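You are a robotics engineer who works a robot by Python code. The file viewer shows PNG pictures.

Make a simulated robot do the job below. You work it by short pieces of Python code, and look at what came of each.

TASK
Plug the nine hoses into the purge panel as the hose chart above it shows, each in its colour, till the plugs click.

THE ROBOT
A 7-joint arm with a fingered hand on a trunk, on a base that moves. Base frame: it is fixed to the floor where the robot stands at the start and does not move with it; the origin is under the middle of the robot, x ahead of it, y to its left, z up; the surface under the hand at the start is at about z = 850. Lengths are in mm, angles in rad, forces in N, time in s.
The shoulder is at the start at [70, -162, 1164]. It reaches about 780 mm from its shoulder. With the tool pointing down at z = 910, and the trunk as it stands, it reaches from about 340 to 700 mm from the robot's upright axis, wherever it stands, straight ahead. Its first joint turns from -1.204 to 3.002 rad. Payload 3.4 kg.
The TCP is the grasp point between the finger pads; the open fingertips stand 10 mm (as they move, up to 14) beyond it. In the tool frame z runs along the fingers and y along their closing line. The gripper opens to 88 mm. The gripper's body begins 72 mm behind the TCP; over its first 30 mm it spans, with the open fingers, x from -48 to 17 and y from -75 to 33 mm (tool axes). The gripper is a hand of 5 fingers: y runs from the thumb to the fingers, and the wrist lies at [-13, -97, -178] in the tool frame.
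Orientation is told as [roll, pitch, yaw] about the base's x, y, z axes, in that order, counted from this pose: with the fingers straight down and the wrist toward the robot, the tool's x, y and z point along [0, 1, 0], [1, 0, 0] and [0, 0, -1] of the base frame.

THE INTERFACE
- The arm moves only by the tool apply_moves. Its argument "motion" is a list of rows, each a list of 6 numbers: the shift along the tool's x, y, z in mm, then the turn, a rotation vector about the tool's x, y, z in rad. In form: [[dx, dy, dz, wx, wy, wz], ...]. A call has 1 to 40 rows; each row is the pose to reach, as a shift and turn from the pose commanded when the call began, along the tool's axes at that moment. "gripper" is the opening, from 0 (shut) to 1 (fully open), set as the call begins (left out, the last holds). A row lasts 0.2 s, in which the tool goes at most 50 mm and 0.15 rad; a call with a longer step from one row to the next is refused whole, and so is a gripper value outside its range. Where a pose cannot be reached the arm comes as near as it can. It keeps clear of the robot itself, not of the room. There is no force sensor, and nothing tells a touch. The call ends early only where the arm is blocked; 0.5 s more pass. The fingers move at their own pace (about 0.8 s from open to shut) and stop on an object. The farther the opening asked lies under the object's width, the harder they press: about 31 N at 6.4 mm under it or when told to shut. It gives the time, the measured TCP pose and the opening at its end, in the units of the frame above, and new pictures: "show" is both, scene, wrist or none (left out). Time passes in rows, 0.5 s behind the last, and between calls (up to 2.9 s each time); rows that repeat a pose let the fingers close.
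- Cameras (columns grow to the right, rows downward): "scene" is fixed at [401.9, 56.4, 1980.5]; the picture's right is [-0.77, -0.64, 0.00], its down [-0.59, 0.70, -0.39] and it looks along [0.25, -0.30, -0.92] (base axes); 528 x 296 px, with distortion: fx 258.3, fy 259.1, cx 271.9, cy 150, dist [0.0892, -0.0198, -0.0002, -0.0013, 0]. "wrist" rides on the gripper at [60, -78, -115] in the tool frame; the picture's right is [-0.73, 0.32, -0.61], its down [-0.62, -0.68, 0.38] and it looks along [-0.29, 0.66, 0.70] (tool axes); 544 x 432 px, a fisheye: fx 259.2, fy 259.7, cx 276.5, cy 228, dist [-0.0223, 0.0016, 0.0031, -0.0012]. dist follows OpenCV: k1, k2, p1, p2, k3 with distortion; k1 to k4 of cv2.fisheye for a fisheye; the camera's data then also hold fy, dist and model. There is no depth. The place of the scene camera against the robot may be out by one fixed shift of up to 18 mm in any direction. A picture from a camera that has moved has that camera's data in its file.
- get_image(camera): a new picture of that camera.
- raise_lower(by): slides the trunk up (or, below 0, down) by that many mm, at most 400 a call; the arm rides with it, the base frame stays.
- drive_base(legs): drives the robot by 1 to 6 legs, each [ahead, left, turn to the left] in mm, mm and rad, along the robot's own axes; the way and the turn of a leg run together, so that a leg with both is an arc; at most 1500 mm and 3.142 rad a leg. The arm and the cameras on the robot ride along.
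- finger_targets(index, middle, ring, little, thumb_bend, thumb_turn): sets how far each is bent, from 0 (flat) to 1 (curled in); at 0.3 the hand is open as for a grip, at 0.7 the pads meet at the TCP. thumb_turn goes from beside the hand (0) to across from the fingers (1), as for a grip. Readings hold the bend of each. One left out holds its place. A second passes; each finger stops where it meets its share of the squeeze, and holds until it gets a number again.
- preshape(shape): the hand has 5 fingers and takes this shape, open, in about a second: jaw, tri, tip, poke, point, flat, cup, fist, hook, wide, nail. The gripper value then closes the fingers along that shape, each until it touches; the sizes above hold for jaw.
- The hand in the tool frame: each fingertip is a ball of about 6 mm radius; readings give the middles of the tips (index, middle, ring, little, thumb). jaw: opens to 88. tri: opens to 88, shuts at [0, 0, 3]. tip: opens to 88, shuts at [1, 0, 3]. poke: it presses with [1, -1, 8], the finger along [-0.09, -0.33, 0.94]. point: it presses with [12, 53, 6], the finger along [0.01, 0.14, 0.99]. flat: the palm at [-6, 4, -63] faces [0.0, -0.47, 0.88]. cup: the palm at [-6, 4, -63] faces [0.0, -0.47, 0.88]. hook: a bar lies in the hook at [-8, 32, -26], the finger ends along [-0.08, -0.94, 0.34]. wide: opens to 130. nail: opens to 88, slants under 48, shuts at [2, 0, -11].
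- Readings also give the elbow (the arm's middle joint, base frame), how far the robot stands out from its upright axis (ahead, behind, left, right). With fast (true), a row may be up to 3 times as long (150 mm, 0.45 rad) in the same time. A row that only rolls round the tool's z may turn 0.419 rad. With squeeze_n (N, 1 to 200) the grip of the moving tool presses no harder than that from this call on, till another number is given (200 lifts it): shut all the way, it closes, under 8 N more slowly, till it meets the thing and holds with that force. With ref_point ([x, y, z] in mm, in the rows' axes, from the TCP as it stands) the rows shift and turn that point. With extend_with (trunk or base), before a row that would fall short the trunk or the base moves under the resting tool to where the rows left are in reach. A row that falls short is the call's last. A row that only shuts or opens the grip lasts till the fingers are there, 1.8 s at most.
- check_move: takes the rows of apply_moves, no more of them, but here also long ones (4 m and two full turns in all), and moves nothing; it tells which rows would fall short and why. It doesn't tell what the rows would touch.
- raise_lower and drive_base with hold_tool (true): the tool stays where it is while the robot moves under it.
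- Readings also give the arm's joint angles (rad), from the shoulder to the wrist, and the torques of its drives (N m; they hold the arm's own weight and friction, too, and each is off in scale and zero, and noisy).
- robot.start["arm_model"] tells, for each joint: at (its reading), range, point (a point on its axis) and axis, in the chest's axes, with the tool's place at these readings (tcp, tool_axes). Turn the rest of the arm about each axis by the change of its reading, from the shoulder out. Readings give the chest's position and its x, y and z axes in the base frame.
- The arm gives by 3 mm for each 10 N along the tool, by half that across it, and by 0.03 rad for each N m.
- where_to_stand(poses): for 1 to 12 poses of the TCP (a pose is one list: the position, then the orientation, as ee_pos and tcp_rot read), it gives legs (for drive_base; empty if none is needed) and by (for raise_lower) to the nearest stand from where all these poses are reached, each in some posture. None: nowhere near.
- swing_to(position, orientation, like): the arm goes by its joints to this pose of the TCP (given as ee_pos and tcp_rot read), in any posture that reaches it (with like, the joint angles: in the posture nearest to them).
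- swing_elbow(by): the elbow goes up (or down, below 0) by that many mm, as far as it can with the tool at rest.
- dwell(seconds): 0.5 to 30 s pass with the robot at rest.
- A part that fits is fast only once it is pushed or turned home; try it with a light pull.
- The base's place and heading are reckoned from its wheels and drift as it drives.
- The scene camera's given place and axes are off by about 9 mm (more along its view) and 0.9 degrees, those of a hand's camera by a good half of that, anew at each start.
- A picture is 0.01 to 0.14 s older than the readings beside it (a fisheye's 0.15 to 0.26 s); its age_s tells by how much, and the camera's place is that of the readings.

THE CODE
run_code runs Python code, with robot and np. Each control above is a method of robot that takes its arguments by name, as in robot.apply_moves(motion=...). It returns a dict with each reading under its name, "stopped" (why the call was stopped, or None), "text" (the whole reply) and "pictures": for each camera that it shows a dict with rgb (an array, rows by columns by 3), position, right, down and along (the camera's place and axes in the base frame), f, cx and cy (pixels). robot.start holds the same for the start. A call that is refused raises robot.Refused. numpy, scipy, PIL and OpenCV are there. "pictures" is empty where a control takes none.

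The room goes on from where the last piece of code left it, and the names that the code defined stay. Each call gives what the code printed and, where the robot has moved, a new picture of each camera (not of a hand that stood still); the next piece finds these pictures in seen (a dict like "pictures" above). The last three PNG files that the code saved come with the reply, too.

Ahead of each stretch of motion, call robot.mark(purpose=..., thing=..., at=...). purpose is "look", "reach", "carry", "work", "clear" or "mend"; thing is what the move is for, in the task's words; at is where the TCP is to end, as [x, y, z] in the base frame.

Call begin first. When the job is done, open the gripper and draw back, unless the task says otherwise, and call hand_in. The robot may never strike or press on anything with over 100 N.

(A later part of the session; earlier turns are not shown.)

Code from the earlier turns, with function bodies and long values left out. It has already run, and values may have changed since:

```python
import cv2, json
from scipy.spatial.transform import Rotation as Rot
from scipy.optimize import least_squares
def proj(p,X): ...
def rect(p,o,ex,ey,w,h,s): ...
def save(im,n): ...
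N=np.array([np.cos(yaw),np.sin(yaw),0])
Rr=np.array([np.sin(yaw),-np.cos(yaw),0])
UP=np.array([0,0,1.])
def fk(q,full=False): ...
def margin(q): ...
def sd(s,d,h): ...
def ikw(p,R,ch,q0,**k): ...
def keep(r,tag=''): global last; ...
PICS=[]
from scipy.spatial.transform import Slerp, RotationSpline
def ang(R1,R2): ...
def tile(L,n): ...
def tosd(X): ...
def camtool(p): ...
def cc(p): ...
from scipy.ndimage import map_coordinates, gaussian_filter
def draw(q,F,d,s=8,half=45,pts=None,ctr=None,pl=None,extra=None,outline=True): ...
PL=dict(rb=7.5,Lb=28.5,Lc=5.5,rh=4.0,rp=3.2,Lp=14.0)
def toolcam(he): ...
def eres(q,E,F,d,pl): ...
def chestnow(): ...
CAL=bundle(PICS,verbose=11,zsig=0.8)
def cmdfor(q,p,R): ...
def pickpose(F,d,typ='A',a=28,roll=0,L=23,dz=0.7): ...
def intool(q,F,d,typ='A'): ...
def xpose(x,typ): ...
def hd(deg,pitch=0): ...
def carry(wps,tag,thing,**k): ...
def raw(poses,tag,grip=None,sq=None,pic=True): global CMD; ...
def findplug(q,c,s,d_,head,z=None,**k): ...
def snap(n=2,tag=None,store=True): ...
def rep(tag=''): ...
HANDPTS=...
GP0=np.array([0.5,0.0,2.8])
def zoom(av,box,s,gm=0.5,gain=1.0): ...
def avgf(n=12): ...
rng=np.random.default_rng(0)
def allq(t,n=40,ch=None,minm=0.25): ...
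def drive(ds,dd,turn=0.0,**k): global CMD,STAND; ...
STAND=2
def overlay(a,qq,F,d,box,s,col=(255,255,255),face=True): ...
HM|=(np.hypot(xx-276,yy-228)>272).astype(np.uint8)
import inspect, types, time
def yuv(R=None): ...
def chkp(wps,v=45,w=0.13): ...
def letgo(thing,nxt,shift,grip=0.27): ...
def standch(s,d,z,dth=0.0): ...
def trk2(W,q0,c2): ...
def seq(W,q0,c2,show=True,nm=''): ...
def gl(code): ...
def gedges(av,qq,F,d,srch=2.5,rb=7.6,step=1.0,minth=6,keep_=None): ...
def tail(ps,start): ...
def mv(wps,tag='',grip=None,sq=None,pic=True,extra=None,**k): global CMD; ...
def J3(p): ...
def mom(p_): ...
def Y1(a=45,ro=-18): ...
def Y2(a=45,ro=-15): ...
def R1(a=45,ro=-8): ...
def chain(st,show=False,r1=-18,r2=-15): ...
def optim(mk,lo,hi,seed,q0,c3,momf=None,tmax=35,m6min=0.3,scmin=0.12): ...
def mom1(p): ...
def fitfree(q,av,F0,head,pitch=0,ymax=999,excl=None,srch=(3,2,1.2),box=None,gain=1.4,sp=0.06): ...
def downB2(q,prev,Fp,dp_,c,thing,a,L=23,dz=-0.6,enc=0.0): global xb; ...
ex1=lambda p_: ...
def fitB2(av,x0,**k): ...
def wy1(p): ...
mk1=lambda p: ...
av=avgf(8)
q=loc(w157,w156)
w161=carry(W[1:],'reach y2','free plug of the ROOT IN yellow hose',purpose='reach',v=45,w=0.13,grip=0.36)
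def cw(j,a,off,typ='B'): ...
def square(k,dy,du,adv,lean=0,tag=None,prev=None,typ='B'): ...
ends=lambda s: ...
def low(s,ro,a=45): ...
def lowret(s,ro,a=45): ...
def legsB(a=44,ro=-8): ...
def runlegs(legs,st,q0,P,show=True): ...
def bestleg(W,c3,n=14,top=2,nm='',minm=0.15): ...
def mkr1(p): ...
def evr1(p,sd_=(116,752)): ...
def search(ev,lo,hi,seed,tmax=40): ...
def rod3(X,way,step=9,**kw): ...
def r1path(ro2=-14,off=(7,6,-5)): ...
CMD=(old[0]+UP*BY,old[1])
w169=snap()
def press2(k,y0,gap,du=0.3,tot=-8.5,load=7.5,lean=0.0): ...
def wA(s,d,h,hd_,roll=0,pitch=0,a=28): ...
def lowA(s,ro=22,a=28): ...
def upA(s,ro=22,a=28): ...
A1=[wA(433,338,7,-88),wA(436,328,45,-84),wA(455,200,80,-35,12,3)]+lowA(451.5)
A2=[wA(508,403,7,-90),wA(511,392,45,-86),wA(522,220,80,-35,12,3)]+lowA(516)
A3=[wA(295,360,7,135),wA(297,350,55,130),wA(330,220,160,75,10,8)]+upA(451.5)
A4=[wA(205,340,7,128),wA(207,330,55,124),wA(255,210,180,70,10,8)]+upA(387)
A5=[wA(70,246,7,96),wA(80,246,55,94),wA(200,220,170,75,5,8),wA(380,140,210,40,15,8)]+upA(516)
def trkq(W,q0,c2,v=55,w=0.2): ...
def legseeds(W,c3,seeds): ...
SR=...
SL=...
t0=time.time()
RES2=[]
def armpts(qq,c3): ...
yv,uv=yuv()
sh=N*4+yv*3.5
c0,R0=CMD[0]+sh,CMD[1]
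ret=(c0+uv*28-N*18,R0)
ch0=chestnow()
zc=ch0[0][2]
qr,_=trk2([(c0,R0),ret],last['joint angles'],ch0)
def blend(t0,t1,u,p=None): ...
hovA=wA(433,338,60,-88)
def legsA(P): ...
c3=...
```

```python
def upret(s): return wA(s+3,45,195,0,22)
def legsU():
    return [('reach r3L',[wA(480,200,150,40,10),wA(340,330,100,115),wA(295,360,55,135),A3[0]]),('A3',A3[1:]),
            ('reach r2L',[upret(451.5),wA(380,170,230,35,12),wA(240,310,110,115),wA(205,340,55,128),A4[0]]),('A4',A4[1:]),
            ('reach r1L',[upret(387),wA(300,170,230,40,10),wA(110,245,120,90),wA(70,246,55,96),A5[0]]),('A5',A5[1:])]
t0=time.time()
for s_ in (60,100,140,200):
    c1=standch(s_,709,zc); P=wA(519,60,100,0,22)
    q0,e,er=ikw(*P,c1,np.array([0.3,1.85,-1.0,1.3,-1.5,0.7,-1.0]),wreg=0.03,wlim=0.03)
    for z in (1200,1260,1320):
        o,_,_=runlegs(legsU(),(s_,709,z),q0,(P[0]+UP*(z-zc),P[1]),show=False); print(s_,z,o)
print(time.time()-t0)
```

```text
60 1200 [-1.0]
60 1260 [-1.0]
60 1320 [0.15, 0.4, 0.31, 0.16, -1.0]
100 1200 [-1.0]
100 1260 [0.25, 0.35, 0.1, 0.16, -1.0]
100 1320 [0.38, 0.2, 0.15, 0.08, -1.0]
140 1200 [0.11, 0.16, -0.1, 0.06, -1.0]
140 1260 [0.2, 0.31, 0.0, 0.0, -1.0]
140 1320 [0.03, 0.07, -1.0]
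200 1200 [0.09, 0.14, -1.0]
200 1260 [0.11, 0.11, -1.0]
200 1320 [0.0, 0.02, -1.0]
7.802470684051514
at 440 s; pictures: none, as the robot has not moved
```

```python
stn=(100,709,zc); c3=standch(*stn); D=c3[0]-ch0[0]
for nm,mids in (('a',[(0.15,(405,110,125)),(0.6,(425,260,120))]),('b',[(0.1,(405,120,120)),(0.45,(440,290,110))]),('c',[(0.3,(410,110,130)),(0.85,(430,250,110))]),('d',[(0.15,(420,110,140)),(0.6,(470,270,150))])):
    # arm first (old stand), the base then carries the hand the last 43 mm toward the panel
    hv=(hovA[0]-D,hovA[1]); W=[ret]+[blend(ret,hovA,u,p) for u,p in mids]+[hv]
    Q_=seq(W,qr,ch0,nm=nm); print(Q_[:,5].max().round(2))
    Pn=(ret[0]+D,ret[1])
o,_,_=runlegs([('down',[A1[0]])]+legsA(ret)[1:],stn,Q_[-1],hovA)
print('alt: drive first'); runlegs(legsA(Pn),stn,qr,(ret[0]+D,ret[1]))
t=wA(433,338,7,-88); print(tosd(t[0]+HANDPTS@t[1].T).round().astype(int).tolist())
```

```text
a 0.05 end [-0.21, 2.26, -1.05, 2.02, -1.05, 1.07, 0.58] step 0.17 |J6|min 0.76 worst joint 6 [350. 389. 456.]
1.36
   b 0.19 end [-0.15, 2.24, -1.06, 2.02, -1.09, 1.12, 0.61] step 0.14 |J6|min 0.76 worst joint 6 [361. 396. 453.]
1.23
   c 0.0 end [-0.49, 2.37, -1.02, 2.02, -0.82, 0.86, 0.4] step 0.57 |J6|min 0.76 worst joint 6 [294. 360. 459.]
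1.41
   d 0.0 end [-0.3, 2.29, -1.04, 2.02, -0.99, 1.01, 0.53] step 0.19 |J6|min 0.76 worst joint 6 [333. 380. 459.]
1.41
   down 0.27 step 0.08 |J6| 0.96 worst J 2 [-0.42  2.13 -0.94  1.95 -1.08  0.96  0.65] [330. 315. 413.]
   A1 0.24 step 0.31 |J6| 0.48 worst J 2 [ 0.28  1.82 -0.96  1.17 -1.5   0.75 -1.01] [402. 350. 344.]
   reach r3 0.15 step 0.22 |J6| 0.72 worst J 2 [ 0.07  2.08 -1.51  1.97 -1.31  0.94  0.61] [390. 370. 414.]
   A2 0.25 step 0.36 |J6| 0.47 worst J 2 [ 0.62  1.73 -1.21  0.87 -1.37  0.8  -1.36] [409. 351. 311.]
alt: drive first
   reach r2 0.13 step 0.12 |J6| 0.76 worst J 6 [-0.32  2.1  -0.97  1.95 -1.14  1.02  0.68] [344. 324. 410.]
   A1 0.25 step 0.3 |J6| 0.49 worst J 2 [ 0.29  1.82 -0.97  1.17 -1.5   0.76 -1.01] [402. 350. 343.]
   reach r3 0.15 step 0.22 |J6| 0.72 worst J 2 [ 0.07  2.08 -1.51  1.97 -1.31  0.94  0.61] [390. 370. 414.]
   A2 0.25 step 0.36 |J6| 0.47 worst J 2 [ 0.62  1.73 -1.21  0.87 -1.37  0.8  -1.36] [409. 351. 311.]
[[434, 358, 5], [433, 318, 5], [432, 378, 54], [376, 380, 13], [380, 340, 4], [406, 289, 53], [435, 238, 166], [446, 273, 137], [420, 238, 130], [324, 292, 180], [340, 201, 144], [375, 243, 183], [291, 246, 138], [403, 369, 107], [343, 371, 75]]
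at 440 s; pictures: none, as the robot has not moved
```

```python
hovA=cw((433,338,62,-88,0,0),28,(4,4,-3),'A'); hv=(hovA[0]-D,hovA[1])
W=[ret,blend(ret,hovA,0.1,(403,118,120)),blend(ret,hovA,0.45,(438,290,112)),hv]
Q_=seq(W,qr,ch0,nm='b'); r=chkp([(c0,R0)]+W)
if 'every row' in r['text']:
    letgo('red plug in ROOT OUT',ret[0],sh)
    robot.mark(purpose='reach',thing='right plug of the second red hose',at=[float(v) for v in hovA[0]])
    mv(W,'reach r2',grip=0.36,pic=False,v=42,w=0.125)
    drive(-16,-43)
    w176=snap(); w176['obs']={}; w176['cmd']=CMD; FREE=last
    print(STAND,CAL['so'].keys(),tosd(CMD[0]).round(1))
```

```text
b 0.18 end [-0.16, 2.25, -1.04, 2.02, -1.07, 1.13, 0.6] step 0.14 |J6|min 0.76 worst joint 6 [357. 395. 456.]
17 every row is in reach
fingertips at the last pose, as now bent (base frame): [[438.0, -413.0, 913.0], [448.0, -379.0, 957.0], [447.0, -364.0, 954.0], [445.0, -353.0, 954.0], [457.0, -408.0, 917.0]]
open rows 2 stopped None err s,d,h [ 1.7  0.5 -1.6] None gap 24.6 t 440.9
reach r2 rows 19 stopped None err [1.5 2.4 1.1] 0.007 q [-0.07, 2.232, -1.07, 2.021, -1.108, 1.19, 0.628] t 445.2
drive [ 42.85 -16.4    0.  ] None [63.5, -124.6, 0.894] [101. 714. 284.] 446.7
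4 dict_keys([0]) [430.4 337.9  67.4]
at 447 s; pictures: scene, wrist
```

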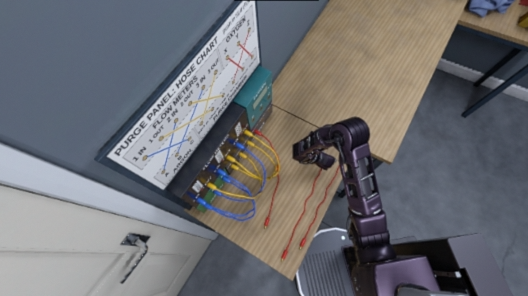

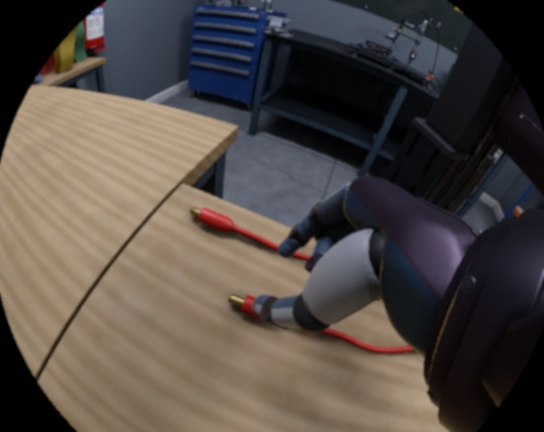

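```python
print(list(PICS[-1].keys()))
for p in PICS[-130:]:
    if p.get('O') and len(p['O'])>4:
        qq=cc(p); T=tosd(qq['tp']); 
        if T[2]<70 and T[1]>100: print(p.get('tag'),p['stand'],T.round(),(T-tosd(camtool(p)[0])).round(1),(T-tosd(p['cmd'][0])).round(1) if 'cmd' in p else '',round(np.degrees(np.arctan2(qq['tR'][:,0]@-Rr,qq['tR'][:,0]@N))))
```

```text
['position', 'right', 'down', 'along', 'f', 'cx', 'cy', 'fy', 'dist', 'model', 'age_s', 'rgb', 'tag', 'stand', 'tp', 'tR', 'tips', 'obs', 'cmd']
pre b1R 2 [ -6. 191.  47.] [-1.5  0.1 -0.4] [-2.8  1.4 -1.3] 80
down 2 [ -5. 189.  10.] [-2.8 -1.8 -1.4] [-1.4 -0.6 -0.2] 79
close 2 [ -4. 189.  10.] [-2.  -1.4 -1.5] [-0.6 -0.6 -0.6] 79
pre b2L 2 [ 24. 244.  49.] [-0.2  1.7 -0.7] [ 0.3  2.2 -1.2] 90
down 2 [ 27. 246.  12.] [-0.9 -1.   2.8] [-0.2  0.5  1. ] 91
close 2 [ 27. 248.   9.] [-0.2 -0.1 -0.4] [-0.2  1.8 -0.6] 91
pre b3L 2 [ 88. 282.  55.] [-1.1  1.4 -1.8] [ 0.2  2.2 -2.1] 91
down 2 [ 92. 280.   9.] [-1.7  2.6  0.2] [-0.8  2.4 -1.2] 91
close 2 [ 92. 280.   9.] [-1.8  2.6 -0. ] [-0.9  2.1 -1.4] 91
pre b2R 2 [405. 266.  56.] [-0.4  4.7 -2.5] [ 0.9  4.5 -4. ] 85
down 2 [403. 261.  10.] [ 0.7  4.5 -1.4] [ 0.8  4.5 -3.4] 85
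close 2 [403. 261.   8.] [ 0.3  4.3 -2.5] [ 0.9  4.5 -3.9] 85
pre b3R 2 [274. 287.  44.] [ 0.3  4.9 -1.3] [ 0.   4.4 -2.1] 80
down 2 [277. 283.  10.] [-0.2  1.5  1. ] [-0.2  3.3 -0.5] 72
close 2 [277. 283.   7.] [-0.5  1.6 -2.6] [-0.2  2.8 -3.7] 72
loosen 2 [277. 282.   9.] [ 0.2  3.2 -2.9] [-0.1  2.2 -4.2] 72
close 2 [277. 282.  11.] [ 0.1  2.7 -1.6] [-0.8  2.2 -2.6] 72
pre b3R 2 [261. 313.  41.] [-0.8  4.2 -1.7] [-0.2  5.7 -3.8] 73
down 2 [262. 309.  12.] [-0.6  1.3  1.4] [-0.4  2.7 -0.4] 60
dwell 2 [261. 309.   8.] [-1.4  2.  -2. ] [-1.2  3.3 -3.7] 60
close 2 [261. 309.   9.] [-1.3  2.4 -2.4] [-1.3  3.5 -3.5] 60
reach y2 3 [525. 124.  49.] [ 3.1  5.5 -2.6] [ 7.   7.1 -5.2] 109
down 3 [522. 125.  10.] [ 4.6  3.6 -2. ] [ 6.6  6.1 -4.2] 109
close 3 [523. 126.   8.] [ 4.8  4.3 -3.2] [ 7.3  6.3 -4.8] 109
lower 3 [440. 173.  66.] [ 1.6  3.2 -1.6] [ 3.6  5.5 -1.8] 78
down 3 [441. 173.   8.] [ 2.2  5.  -2.3] [ 3.9  5.2 -2.5] 79
close 3 [439. 174.   7.] [ 0.8  4.7 -2.5] [ 2.9  5.7 -3.4] 79
at 447 s; pictures: none, as the robot has not moved
```

```python
def loc0(p,off=(1,3,-2),n=10):
    global q,av
    av=avgf(n); p['rgb']=av.round().astype(np.uint8); p['tips']=np.array(last['fingertips'])
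    p['dp']=np.r_[Rr*off[0]-N*off[1]+UP*off[2],0,0,0]; q=cc(p); q['tips']=p['tips']; print('pinch',tosd(q['tp']+q['tR']@GP0).round(1),'err',(tosd(q['tp'])-tosd(p['cmd'][0])).round(1)); return q
print([ (p['tag'],np.degrees(p['dp'][3:]).round(2).tolist()) for p in PICS[-22:] if 'dp' in p][::2])
loc0(w176)
F3,d3,E3=findplug(q,'r',530,403,-90,srch=(16,10,5,3,2)); F2,d2,E2=findplug(q,'r',455,337,-88,srch=(16,10,5,3,2))
save(np.hstack([draw(q,F2,d2,s=6,half=50,pts=E2[:,:2]),draw(q,F3,d3,s=6,half=50,pts=E3[:,:2])]),'a.png')
save(zoom(av,(170,180,370,360),5,0.8,1.0),'b.png')
```

```text
[('close', [-0.01, 0.11, -0.27]), ('enter U1', [-0.12, 0.11, -0.53]), ('push U1', [-0.16, 0.17, -0.62]), ('reach y2', [-0.12, 0.01, -0.25]), ('close', [-0.07, 0.14, -0.28]), ('enter U5', [-0.08, -0.08, -0.73]), ('push U5', [-0.01, -0.15, -0.64]), ('lower', [-0.12, 0.17, -0.84]), ('close', [0.04, 0.25, -0.93]), ('enter L6', [-0.07, -0.59, -0.66]), ('pull L6', [-0.06, -0.14, -0.48])]
pinch [434.4 342.   63.7] err [ 2.3  4.1 -1.5]
plug face [524.4 404.3   7.4] head -90.1 rb 8.22 77 0.15 [0.17 0.18 0.01]
plug face [448.4 339.2   7.4] head -89.3 rb 8.02 25 0.17 [0.17 0.14 0.03]
at 447 s; pictures: a.png, b.png
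```

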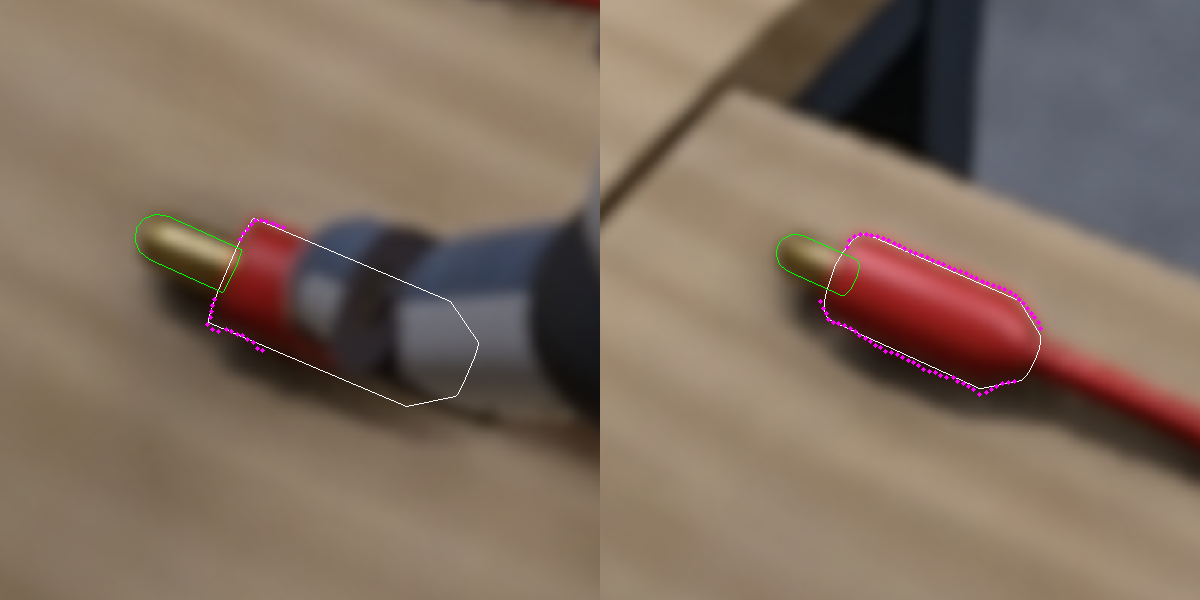

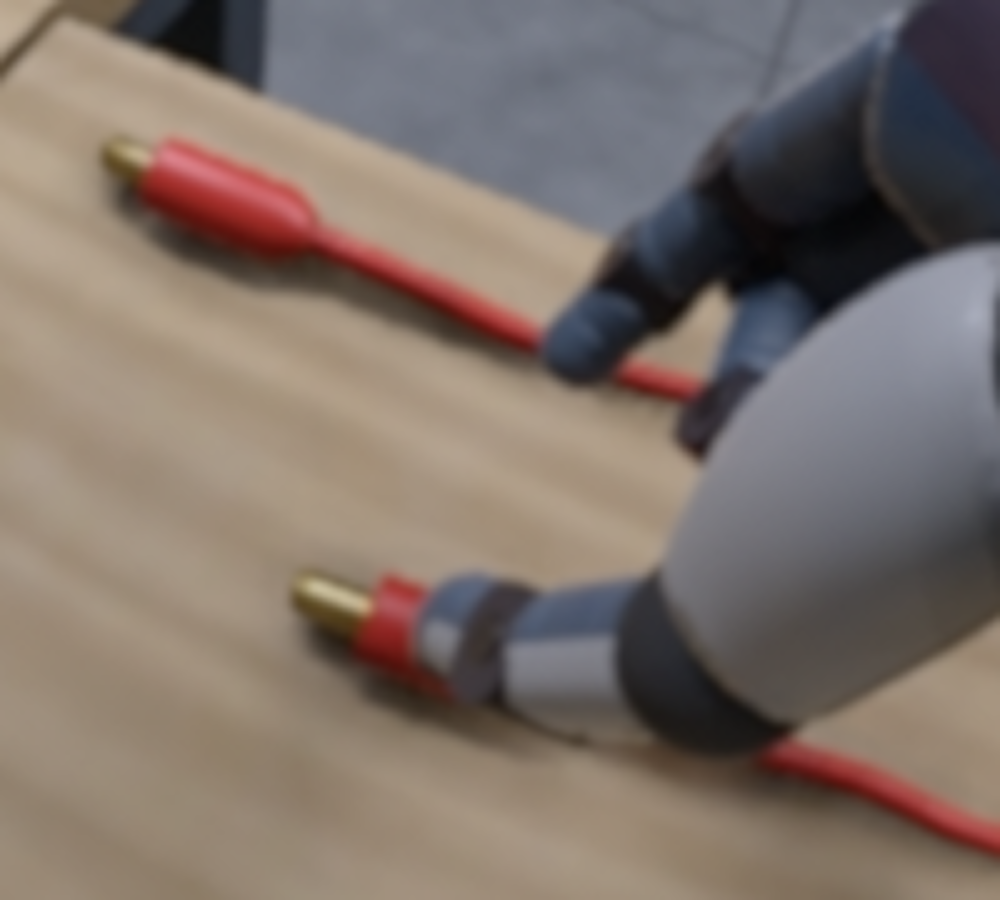

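```python
Fp=sd(448.4,339.2,7.4); dp_=hd(-88.8); q176=dict(q); av176=av.copy()
p,R=pickpose(Fp,dp_,'A',28,0,24,2.0); t=cmdfor(q,p,R)
w177=carry([(t[0]+UP*14,t[1]),t],'down','right plug of the second red hose',purpose='reach',v=16,w=0.1); rep()
loc0(w177); q177=dict(q); av177=av.copy()
F3b,d3b,E3=findplug(q,'r',524.4,404.3,-90,srch=(8,5,3,2)); F2b,d2b,E2=findplug(q,'r',448.4,339.2,-88.8,srch=(8,5,3,2)); intool(q,F2b,d2b,'A')
save(np.hstack([draw(q,F2b,d2b,s=6,half=50,pts=E2[:,:2]),draw(q,F3b,d3b,s=6,half=50,pts=E3[:,:2])]),'a.png')
```

```text
down rows 7 stopped None err [0.1 0.1 0.2] 0.005 q [-0.162, 2.065, -0.988, 1.96, -1.183, 1.164, 0.749] t 448.4
     idx [0.4, 22.1, 3.6] thumb [0.3, -22.3, 1.5] F push,right,up [0.2 1.6 0.1]
pinch [424.7 338.9   8.7] err [ 2.5  3.4 -2.2]
plug face [522.8 399.7   7.4] head -91.6 rb 8.86 91 0.33 [0.2  0.15 0.01]
plug face [447.5 334.2   7.4] head -84.9 rb 9.35 90 0.23 [0.12 0.1  0.01]
in tool y -2.7 tilt 28.0 yaw -4.0 len 23.0 drop 1.3
at 448 s; pictures: scene, wrist, a.png
```

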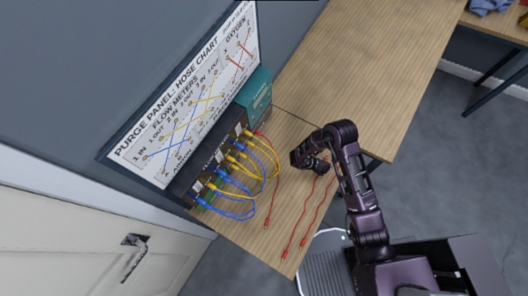

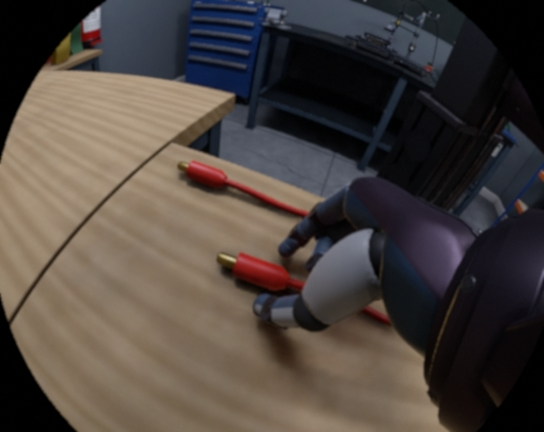

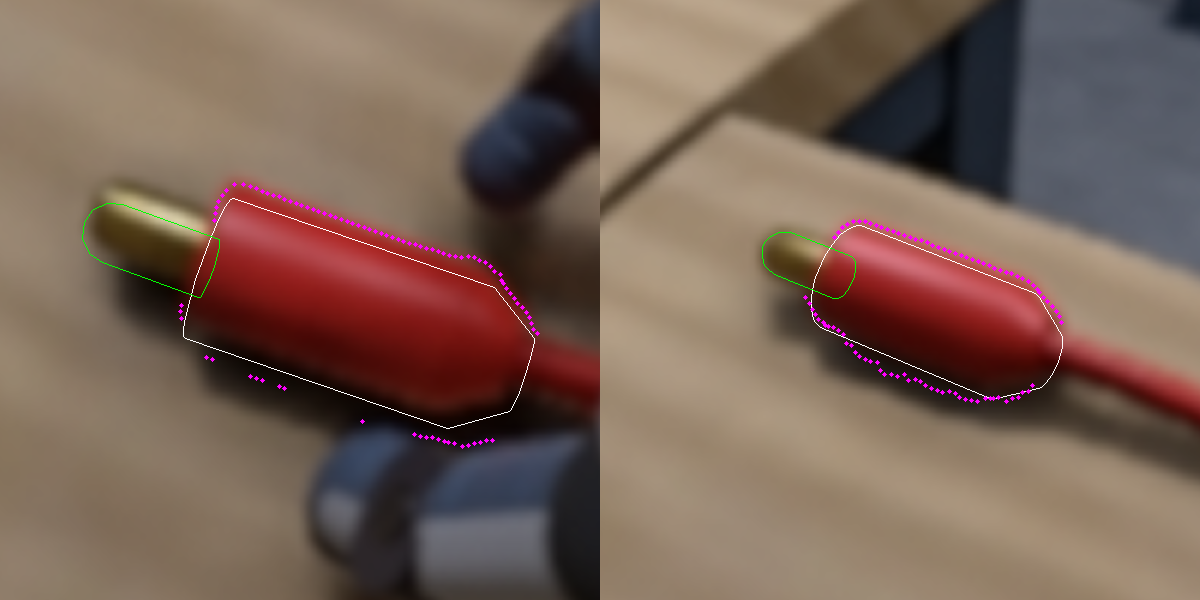

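```python
def rg(av): 
    f=(av[...,0]-av[...,1]); return np.dstack([f,f*0,f*0])
def redfit(qq,av,x0,z=7.4,srch=(7,4,2.5,2),rbfix=None,zfree=False,excl=None):
    f=rg(av); x=np.r_[x0[:3],7.6,z,PL['Lb']]; xi=x.copy()
    model=lambda x:(sd(x[0],x[1],x[4]),hd(x[2]),dict(PL,rb=x[3],Lb=x[5]))
    for sr in srch:
        F,d,pl=model(x); hp=proj(qq,np.array([F-d*34,F-d*50])); tp=proj(qq,np.array([F,F+d*14])); sc=np.linalg.norm(hp[1]-hp[0])/16
        def kp(p_):
            for h_ in (hp,tp):
                v=h_[1]-h_[0]; tt=np.clip((p_-h_[0])@v/(v@v),0,1)
                if np.linalg.norm(p_-h_[0]-v*tt)<(4.6*sc if h_ is hp else 0): return False
            return not HM[int(p_[1]),int(p_[0])] and not (excl and excl(p_))
        E=gedges(f,qq,F,d,sr,x[3],keep_=kp,minth=8)
        r=least_squares(lambda x:np.r_[eres(qq,E,*model(x))/0.4,(x-xi)/[15,15,20,0.5 if rbfix is None else 0.01,20 if zfree else 0.01,0.01 if zfree else 2]],x,loss='soft_l1',x_scale='jac'); x=r.x
    print('redfit',x.round(2),len(E),round(float(np.median(np.abs(r.fun[:len(E)]))*0.4),2)); F,d,_=model(x)
    return x,draw(dict(qq,rgb=av.round().astype(np.uint8)),F,d,s=6,half=40,pts=E[:,:2])
xa,i1=redfit(q176,av176,[448.4,339.2,-89]); xb_,i2=redfit(q177,av177,[447.5,336.5,-88])
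xc,i3=redfit(q176,av176,[524.4,404.3,-90]); xd,i4=redfit(q177,av177,[523,402,-90])
save(np.vstack([np.hstack([i1,i2]),np.hstack([i3,i4])]),'a.png')
w=[p for p in PICS if p.get('tag')=='reach y2'][-1]; qq=cc(w); redfit(qq,w['rgb'].astype(float),[466.6,178.8,-101])
qq=cc(w169); redfit(qq,w169['rgb'].astype(float),[464,178,-101]);
ims=[rect(dict(qq,rgb=a.round().astype(np.uint8)),sd(400,230,0),Rr,-N,260,230,3) for qq,a in ((q176,av176),(q177,av177))]
save(np.hstack(ims),'b.png')
```

```text
redfit [ 446.85  344.15 -100.93    9.9     7.4    28.27] 32 0.37
redfit [448.45 336.29 -87.15   7.75   7.4   28.44] 74 0.11
redfit [524.81 404.56 -88.17   7.59   7.4   27.12] 74 0.17
redfit [523.56 400.64 -89.34   7.78   7.4   27.68] 97 0.09
redfit [ 466.7   178.11 -101.02    7.5     7.4    28.05] 203 0.21
redfit [ 465.16  178.   -100.55    7.24    7.4    28.4 ] 97 0.14
at 448 s; pictures: a.png, b.png
```

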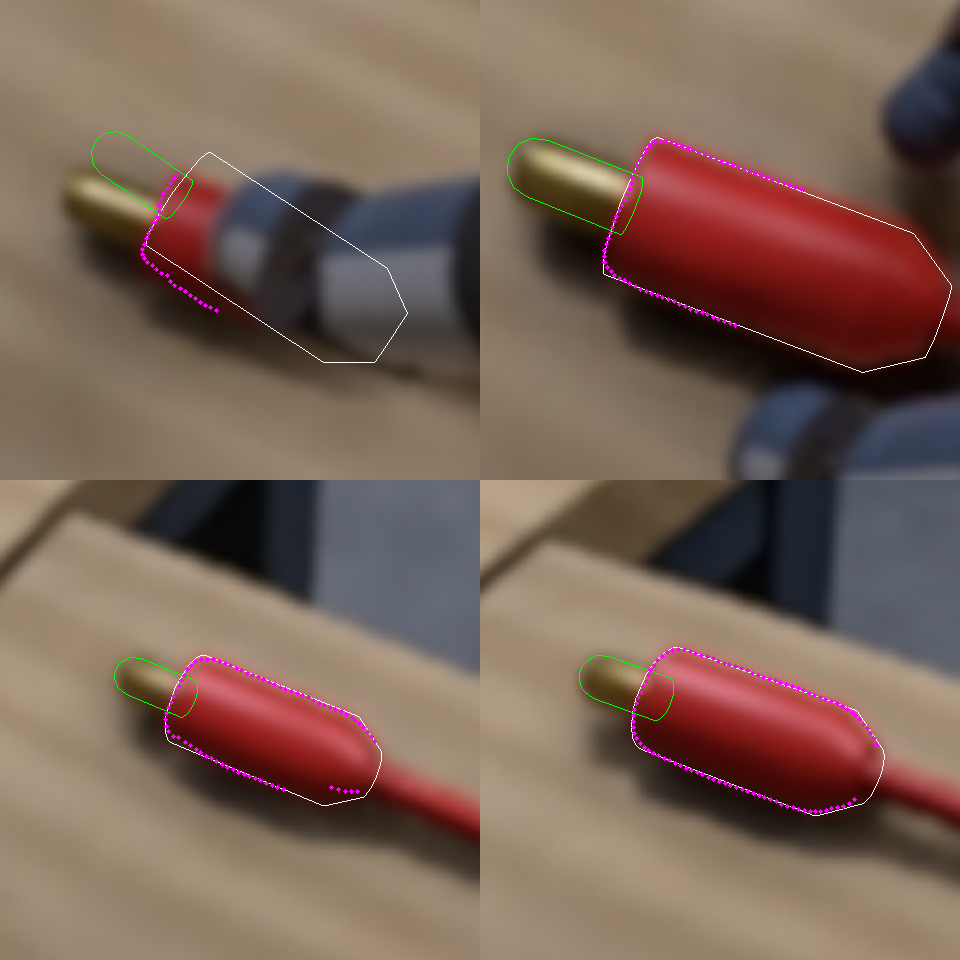

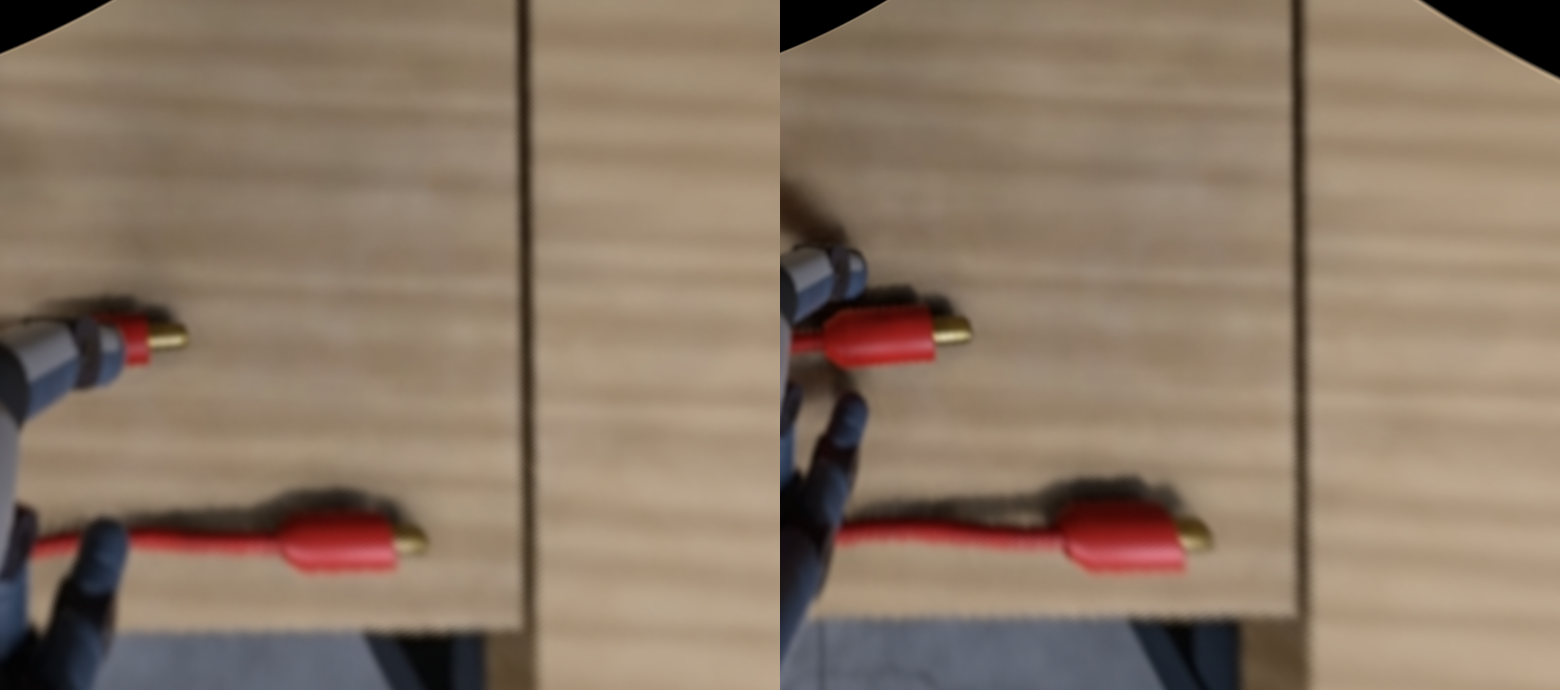

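```python
def rays(qq,uv):
    K=np.array([[qq['f'],0,qq['cx']],[0,qq['fy'],qq['cy']],[0,0,1.]]); n=cv2.fisheye.undistortPoints(np.asarray(uv,float).reshape(-1,1,2),K,np.array(qq['dist'],float))[:,0]
    v=n[:,:1]*qq['right']+n[:,1:]*qq['down']+qq['along']; return v/np.linalg.norm(v,axis=1)[:,None]
def twoview(qa,ava,qb,avb):
    ga,gb=[np.clip(255*(a.mean(2)/255)**0.5,0,255).astype(np.uint8) for a in (ava,avb)]
    m=np.zeros(ga.shape,np.uint8); m[4:175,30:500]=255; m[cv2.dilate(HM.astype(np.uint8),np.ones((21,21)))>0]=0; m[cv2.dilate((ava.max(2)<6).astype(np.uint8),np.ones((21,21)))>0]=0
    P=cv2.goodFeaturesToTrack(ga,250,0.02,6,mask=m); P2,st_,_=cv2.calcOpticalFlowPyrLK(ga,gb,P,None,winSize=(13,13),maxLevel=3); P3,st2,_=cv2.calcOpticalFlowPyrLK(gb,ga,P2,None,winSize=(13,13),maxLevel=3)
    k=(st_[:,0]>0)&(st2[:,0]>0)&(np.linalg.norm(P3-P,axis=2)[:,0]<0.2); return P[k,0],P2[k,0]
Pa,Pb=twoview(q176,av176,q177,av177); ra,rb_=rays(q176,Pa),rays(q177,Pb); tb=q177['position']-q176['position']; print(len(Pa),'move',(tosd(q177['position'])-tosd(q176['position'])).round(1))
def tri(rb_,tb):
    out=[]
    for a,b in zip(ra,rb_):
        l=np.linalg.lstsq(np.c_[a,-b],tb,rcond=None)[0]; out.append(q176['position']+a*l[0])
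    return tosd(np.array(out))
def epi(x):
    b=rb_@Rot.from_rotvec(x[:3]).as_matrix().T; t=tb+x[3:]; n=np.cross(t,ra); n/=np.linalg.norm(n,axis=1)[:,None]; return np.r_[np.sum(n*b,1)*260/0.15,x[:3]/0.01,x[3:]/1.5]
r=least_squares(epi,np.zeros(6),loss='soft_l1',x_scale='jac'); x=r.x; sg=np.sqrt(np.diag(np.linalg.pinv(r.jac.T@r.jac)))
print('rot about s,d,h (deg)',np.degrees([x[:3]@Rr,-x[:3]@N,x[2]]).round(2),'shift',np.round([x[3:]@Rr,-x[3:]@N,x[5]],1),np.degrees(sg[:3]).round(2),sg[3:].round(1),'res',np.median(np.abs(r.fun[:-6]))*0.15)
T=tri(rb_@Rot.from_rotvec(x[:3]).as_matrix().T,tb+x[3:])
im=zoom(av176,(0,0,544,220),2,0.5).copy()
for p_,t_ in zip(Pa,T): cv2.putText(im,'%d'%t_[2],tuple((p_*2).astype(int).tolist()),0,0.35,(255,255,0)); cv2.circle(im,tuple((p_*2).astype(int).tolist()),2,(255,0,0),-1)
save(im,'a.png')
print('tool rot read vs cmd',[np.degrees(Rot.from_matrix(R_@w['cmd'][1].T).as_rotvec()).round(2) for w in (w176,w177) for R_ in (w['tR'],camtool(w)[1])])
```

```text
44 move [ -8.6  -3.2 -55. ]
rot about s,d,h (deg) [-0.15 -0.02  0.18] shift [-0.7  0.3  0.1] [0.08 0.19 0.04] [0.5 0.4 1.5] res 0.11012791871820166
tool rot read vs cmd [array([0., 0., 0.]), array([-0.1 ,  0.05,  0.07]), array([-0.11,  0.29,  0.03]), array([-0.2 ,  0.3 , -0.04])]
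at 448 s; pictures: a.png
```

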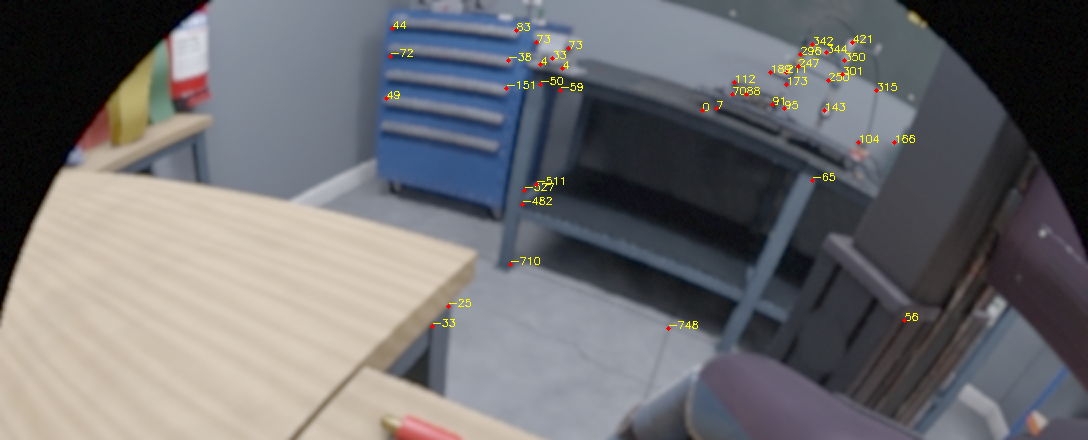

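```python
fl=np.where(T[:,2]<-690)[0]; print(T[fl].round())
def onplane(qq,v,h): return tosd(qq['position'])+ (h-tosd(qq['position'])[2])/v[...,2:3]*np.stack([v@Rr,-v@N,v[...,2]],-1)
def lineobs(qq,a,P0_,P1_,kind,n=24,w=9):
    # follow a line on the table: darkest ('dark') or strongest step ('step'); returns pixels
    out=[]; P0_,P1_=np.array(P0_,float),np.array(P1_,float); t=(P1_-P0_)/np.linalg.norm(P1_-P0_); nn=np.array([-t[1],t[0]]); u=np.arange(-w,w+.01,0.1)
    for f in np.linspace(0,1,n):
        c=P0_+(P1_-P0_)*f; uv=proj(qq,np.array([sd(*(c+nn*k),0) for k in u])); I=np.stack([map_coordinates(a[...,i],[uv[:,1],uv[:,0]],order=3,mode='nearest',prefilter=False) for i in range(3)],1)
        i=I.sum(1).argmin() if kind=='dark' else np.abs(np.gradient(I[:,0]-I[:,2]*0.6)).argmax(); out.append(uv[i])
    return np.array(out)
obs=[(lineobs(qq,a,(574,250),(575,425),'dark'),lineobs(qq,a,(490,438),(565,438),'step')) for qq,a in ((q176,av176),(q177,av177))]
def pintip(qq,a,F,d):
    c=proj(qq,F+d*8)[0]; y,x=np.mgrid[int(c[1])-12:int(c[1])+13,int(c[0])-14:int(c[0])+15]; return c
Fs=[(sd(*xc[:2],7.4)-hd(xc[2])*14,sd(*xd[:2],7.4)-hd(xd[2])*14),(sd(448.4,339.2,7.4),sd(*xb_[:2],7.4))]
pl_=[(rays(q176,proj(q176,a))[0],rays(q177,proj(q177,b))[0]) for a,b in Fs]
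ro=[(rays(qq,o[0]),rays(qq,o[1])) for qq,o in zip((q176,q177),obs)]
def full(x):
    dR=Rot.from_rotvec(x[:3]).as_matrix(); qb=dict(position=q177['position']+x[3:6]); h=x[6]
    r1=epi(x[:6])[:-6]; r2=[]
    for i in fl:
        X=onplane(q176,ra[i],-850); v=sd(*X)-qb['position']; v/=np.linalg.norm(v); r2+=list((v-dR@rb_[i])*260/0.25)
    A,B=onplane(q176,ro[0][0],h),onplane(qb,ro[1][0]@dR.T,h); r3=(np.polyval(np.polyfit(A[:,1],A[:,0],1),B[:,1])-B[:,0])/0.8
    A,B=onplane(q176,ro[0][1],h),onplane(qb,ro[1][1]@dR.T,h); r4=(np.polyval(np.polyfit(A[:,0],A[:,1],1),B[:,0])-B[:,1])/1.5
    r5=np.ravel([(onplane(q176,a,h+7.4)-onplane(qb,dR@b,h+7.4))[:2]/0.4 for a,b in pl_])
    return np.r_[r1,r2,r3,r4,r5,x[:3]/0.01,x[3:6]/[1.5,1.5,0.7],h/30]
r=least_squares(full,np.zeros(7),loss='soft_l1',x_scale='jac'); x=r.x; sg=np.sqrt(np.diag(np.linalg.pinv(r.jac.T@r.jac)))
print('rot s,d,h',np.degrees([x[:3]@Rr,-x[:3]@N,x[2]]).round(2),'shift',np.round([x[3:6]@Rr,-x[3:6]@N,x[5]],1),'table h',x[6].round(1),'+-',sg[6].round(1),r.fun[-11:].round(1))
for h in (0,-4,-8): print(h,[ (onplane(qq,r_[0],h)[:,0].mean().round(1),onplane(qq,r_[1],h)[:,1].mean().round(1)) for qq,r_ in zip((q176,q177),ro)])
for w in (w161,w169):
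    qq=cc(w); o=lineobs(qq,w['rgb'].astype(float),(574,140),(574,260),'dark'); print('seam',onplane(qq,rays(qq,o),0)[[0,-1],:2].round(1))
print([onplane(qq,r_[0],0)[[0,-1],:2].round(1) for qq,r_ in zip((q176,q177),ro)])
```

```text
[[ 380. 1814. -748.]
 [ 972. 1778. -710.]]
rot s,d,h [ 0.03 -0.04  0.16] shift [-1.2  1.4 -0. ] table h -11.0 +- 2.7 [-0.4  0.3 -0.1 -0.2  0.1 -0.   0.3 -1.1  0.6 -0.  -0.4]
0 [(np.float64(575.3), np.float64(440.4)), (np.float64(573.2), np.float64(435.8))]
-4 [(np.float64(578.2), np.float64(444.0)), (np.float64(577.3), np.float64(440.7))]
-8 [(np.float64(581.0), np.float64(447.6)), (np.float64(581.4), np.float64(445.6))]
seam [[576.9 140. ]
 [566.  260. ]]
seam [[574.7 140. ]
 [574.1 260. ]]
[array([[574.3, 250. ],
       [576.1, 425. ]]), array([[572.2, 250. ],
       [573.9, 425. ]])]
at 448 s; pictures: none, as the robot has not moved
```

```python
def redhand(av,x0,typ='A',sig=(0.6,0.03,0.06,1.5,2.0),srch=(6,4,2.5,2),box=(205,225,305,305),mask=None,show=True):
    qt=toolcam(CAL['he']); f=rg(av); x0=np.r_[x0[:5],7.6]; x=x0.copy()
    for sr in srch:
        F,d=xpose(x,typ); hp=proj(qt,np.array([F-d*34,F-d*50]))
        def kp(p_):
            v=hp[1]-hp[0]; tt=np.clip((p_-hp[0])@v/(v@v),0,1)
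            return np.linalg.norm(p_-hp[0]-v*tt)>8 and not (mask and mask(p_))
        E=gedges(f,qt,F,d,sr,x[5],keep_=kp,minth=5)
        r=least_squares(lambda x:np.r_[eres(qt,E,*xpose(x,typ),dict(PL,rb=x[5]))/0.5,(x-x0)/np.r_[sig,0.2]],x,loss='soft_l1',x_scale='jac'); x=r.x
    sg=np.sqrt(np.diag(np.linalg.pinv(r.jac.T@r.jac))); F,d=xpose(x,typ)
    print('redhand y %.1f tilt %.1f yaw %.1f len %.1f drop %.1f rb %.2f'%(x[0],*np.degrees(x[1:3]),x[3],x[4],x[5]),len(E),round(float(np.median(np.abs(r.fun[:len(E)]))*0.5),2),(sg[:5]*[1,57,57,1,1]).round(1))
    a=zoom(av,box,7,0.6,1.4); b=overlay(a,qt,F,d,box,7)
    for p_ in E: cv2.circle(b,tuple(((p_[:2]-box[:2]+0.5)*7).astype(int).tolist()),2,(255,0,255),-1)
    save(np.hstack([a,b]),'a.png'); return x,F,d
t=(CMD[0]-UP*2.3,CMD[1]); w178=raw([t,t],'close',grip=0,sq=6); rep(); loc0(w178)
ft=last['fingertips']; x0=intool(q,sd(*xb_[:2],7.4),hd(xb_[2]),'A'); x0[0]=(ft[0][1]+ft[4][1])/2
thumbmask=lambda p:(p[0]>252 and p[1]>276) or p[0]>282
xh,Ft,dt=redhand(av,x0,mask=thumbmask)
```

```text
close rows 2 stopped None err s,d,h [-0.3  1.  -1. ] [ 1.6  1.3 -0.2] gap 16.8 t 449.3
     idx [0.0, 11.2, 3.0] thumb [0.3, -16.2, 2.1] F push,right,up [-1.   0.7 -2.2]
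pinch [424.3 339.8   6.2] err [ 2.1  4.2 -2.4]
in tool y -2.3 tilt 28.0 yaw -1.6 len 24.3 drop -1.2
redhand y -2.2 tilt 29.0 yaw -3.5 len 23.1 drop -4.0 rb 7.60 88 0.19 [0.7 1.4 1.  0.3 1.1]
at 449 s; pictures: scene, wrist, a.png
```

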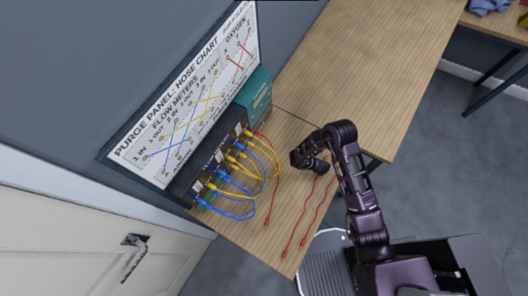

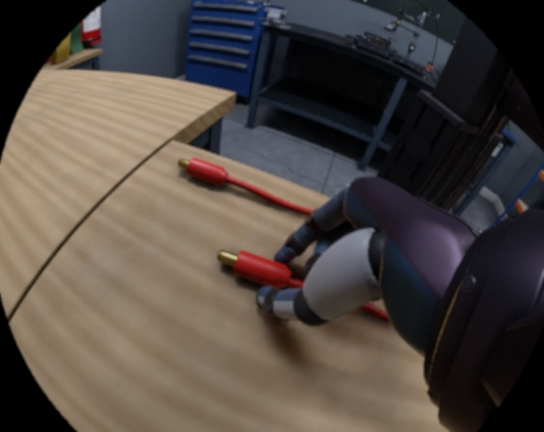

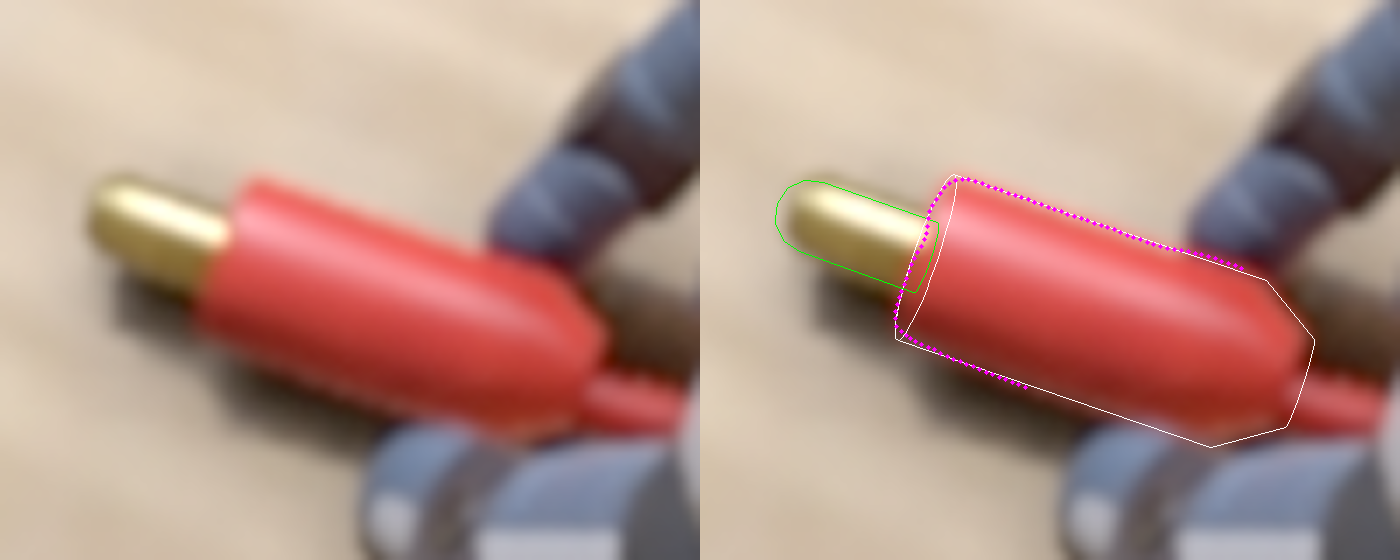

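```python
t=(CMD[0].copy(),CMD[1]); w179=raw([t],'close',grip=0,sq=6); rep(); loc0(w179)
ft=last['fingertips']; x0=np.array(xh[:5]); x0[0]=(ft[0][1]+ft[4][1])/2; x0[4]=0; x0[2]=-0.03
xh,Ft,dt=redhand(av,x0,mask=thumbmask)
```

```text
close rows 1 stopped None err s,d,h [-0.2  0.8 -0.9] [1.5 1.2 0. ] gap 11.0 t 450.2
     idx [1.0, 9.0, 3.5] thumb [-0.3, -14.5, 3.2] F push,right,up [-1.4  1.5 -0.9]
pinch [424.2 339.7   6.4] err [ 2.1  4.1 -2.2]
redhand y -2.8 tilt 29.6 yaw -3.1 len 23.6 drop -1.0 rb 7.77 92 0.16 [0.5 1.3 0.9 0.2 0.9]
at 450 s; pictures: scene, wrist, a.png
```

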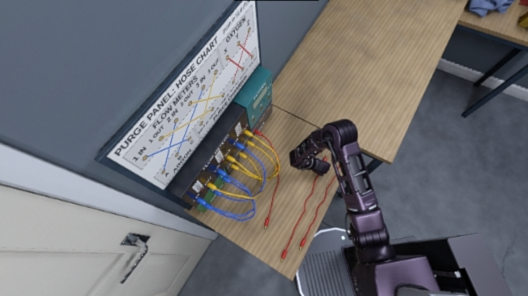

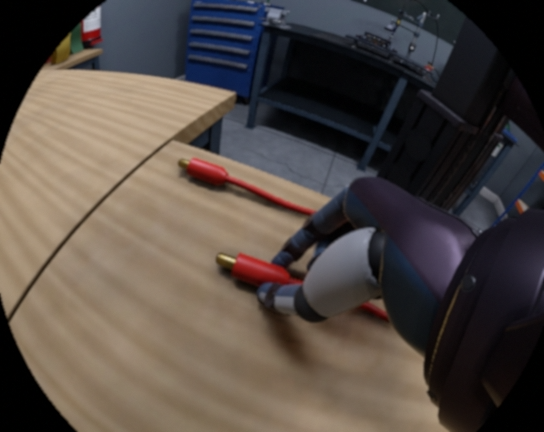

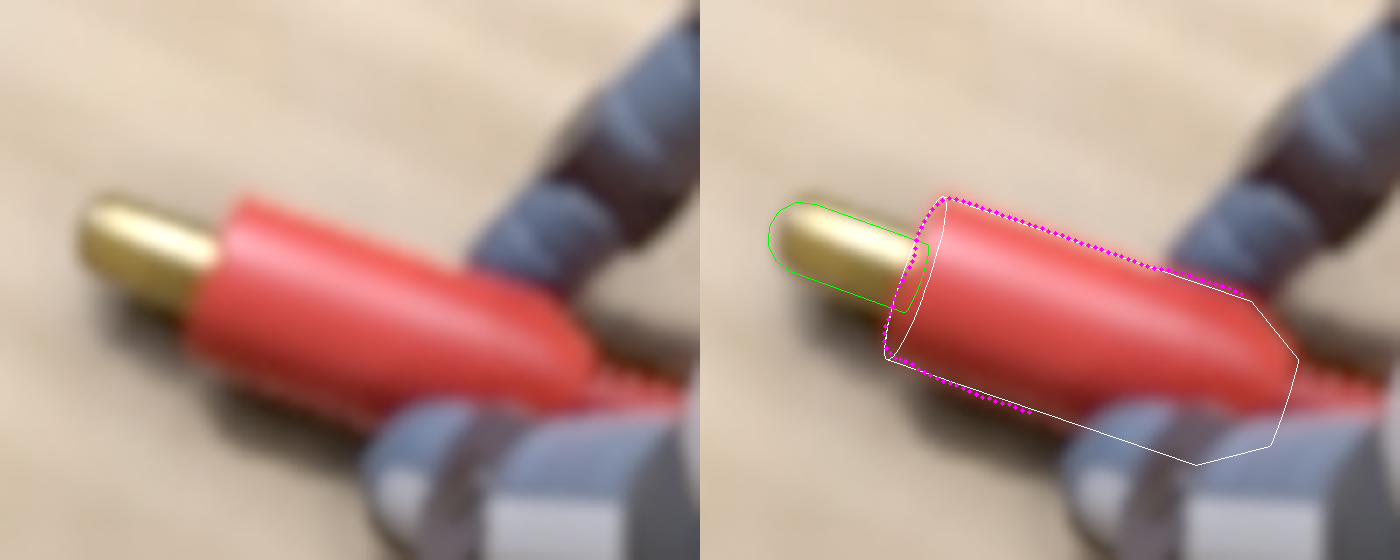

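```python
cl=[(i,p) for i,p in enumerate(PICS) if p.get('tag') in('close','lift y3')]
ims=[]; qt=toolcam(CAL['he']); box=(210,240,300,305)
for i,p in cl:
    qq=cc(p); x_=np.degrees(np.arcsin(qq['tR'][2,0]))
    if x_>10 and tosd(qq['tp'])[2]<30:
        a=overlay(zoom(p['rgb'].astype(float),box,4,0.6,1.3),qt,Ft,dt,box,4); cv2.putText(a,'%d y%.1f/%.1f'%(i,p['tips'][0][1],p['tips'][4][1]),(3,14),0,0.5,(0,0,0)); ims.append(a)
print([(i,PICS[i+1]['tag'],PICS[i+2]['tag'] if i+2<len(PICS) else '') for i,p in cl if i+1<len(PICS) and np.degrees(np.arcsin(cc(p)['tR'][2,0]))>10])
save(tile(ims,4),'a.png')
```

```text
[(8, 'lift', 'pre L5'), (37, 'pre L3', 'pre L3'), (82, 'pre U3', 'near U3'), (91, 'pull b1', 'pre U4'), (102, 'pre L1', 'enter L1'), (110, 'firm', 'push L1'), (117, 'pre L2', 'enter L2'), (124, 'pre L0', 'enter L0'), (181, 'close', '')]
at 450 s; pictures: a.png
```

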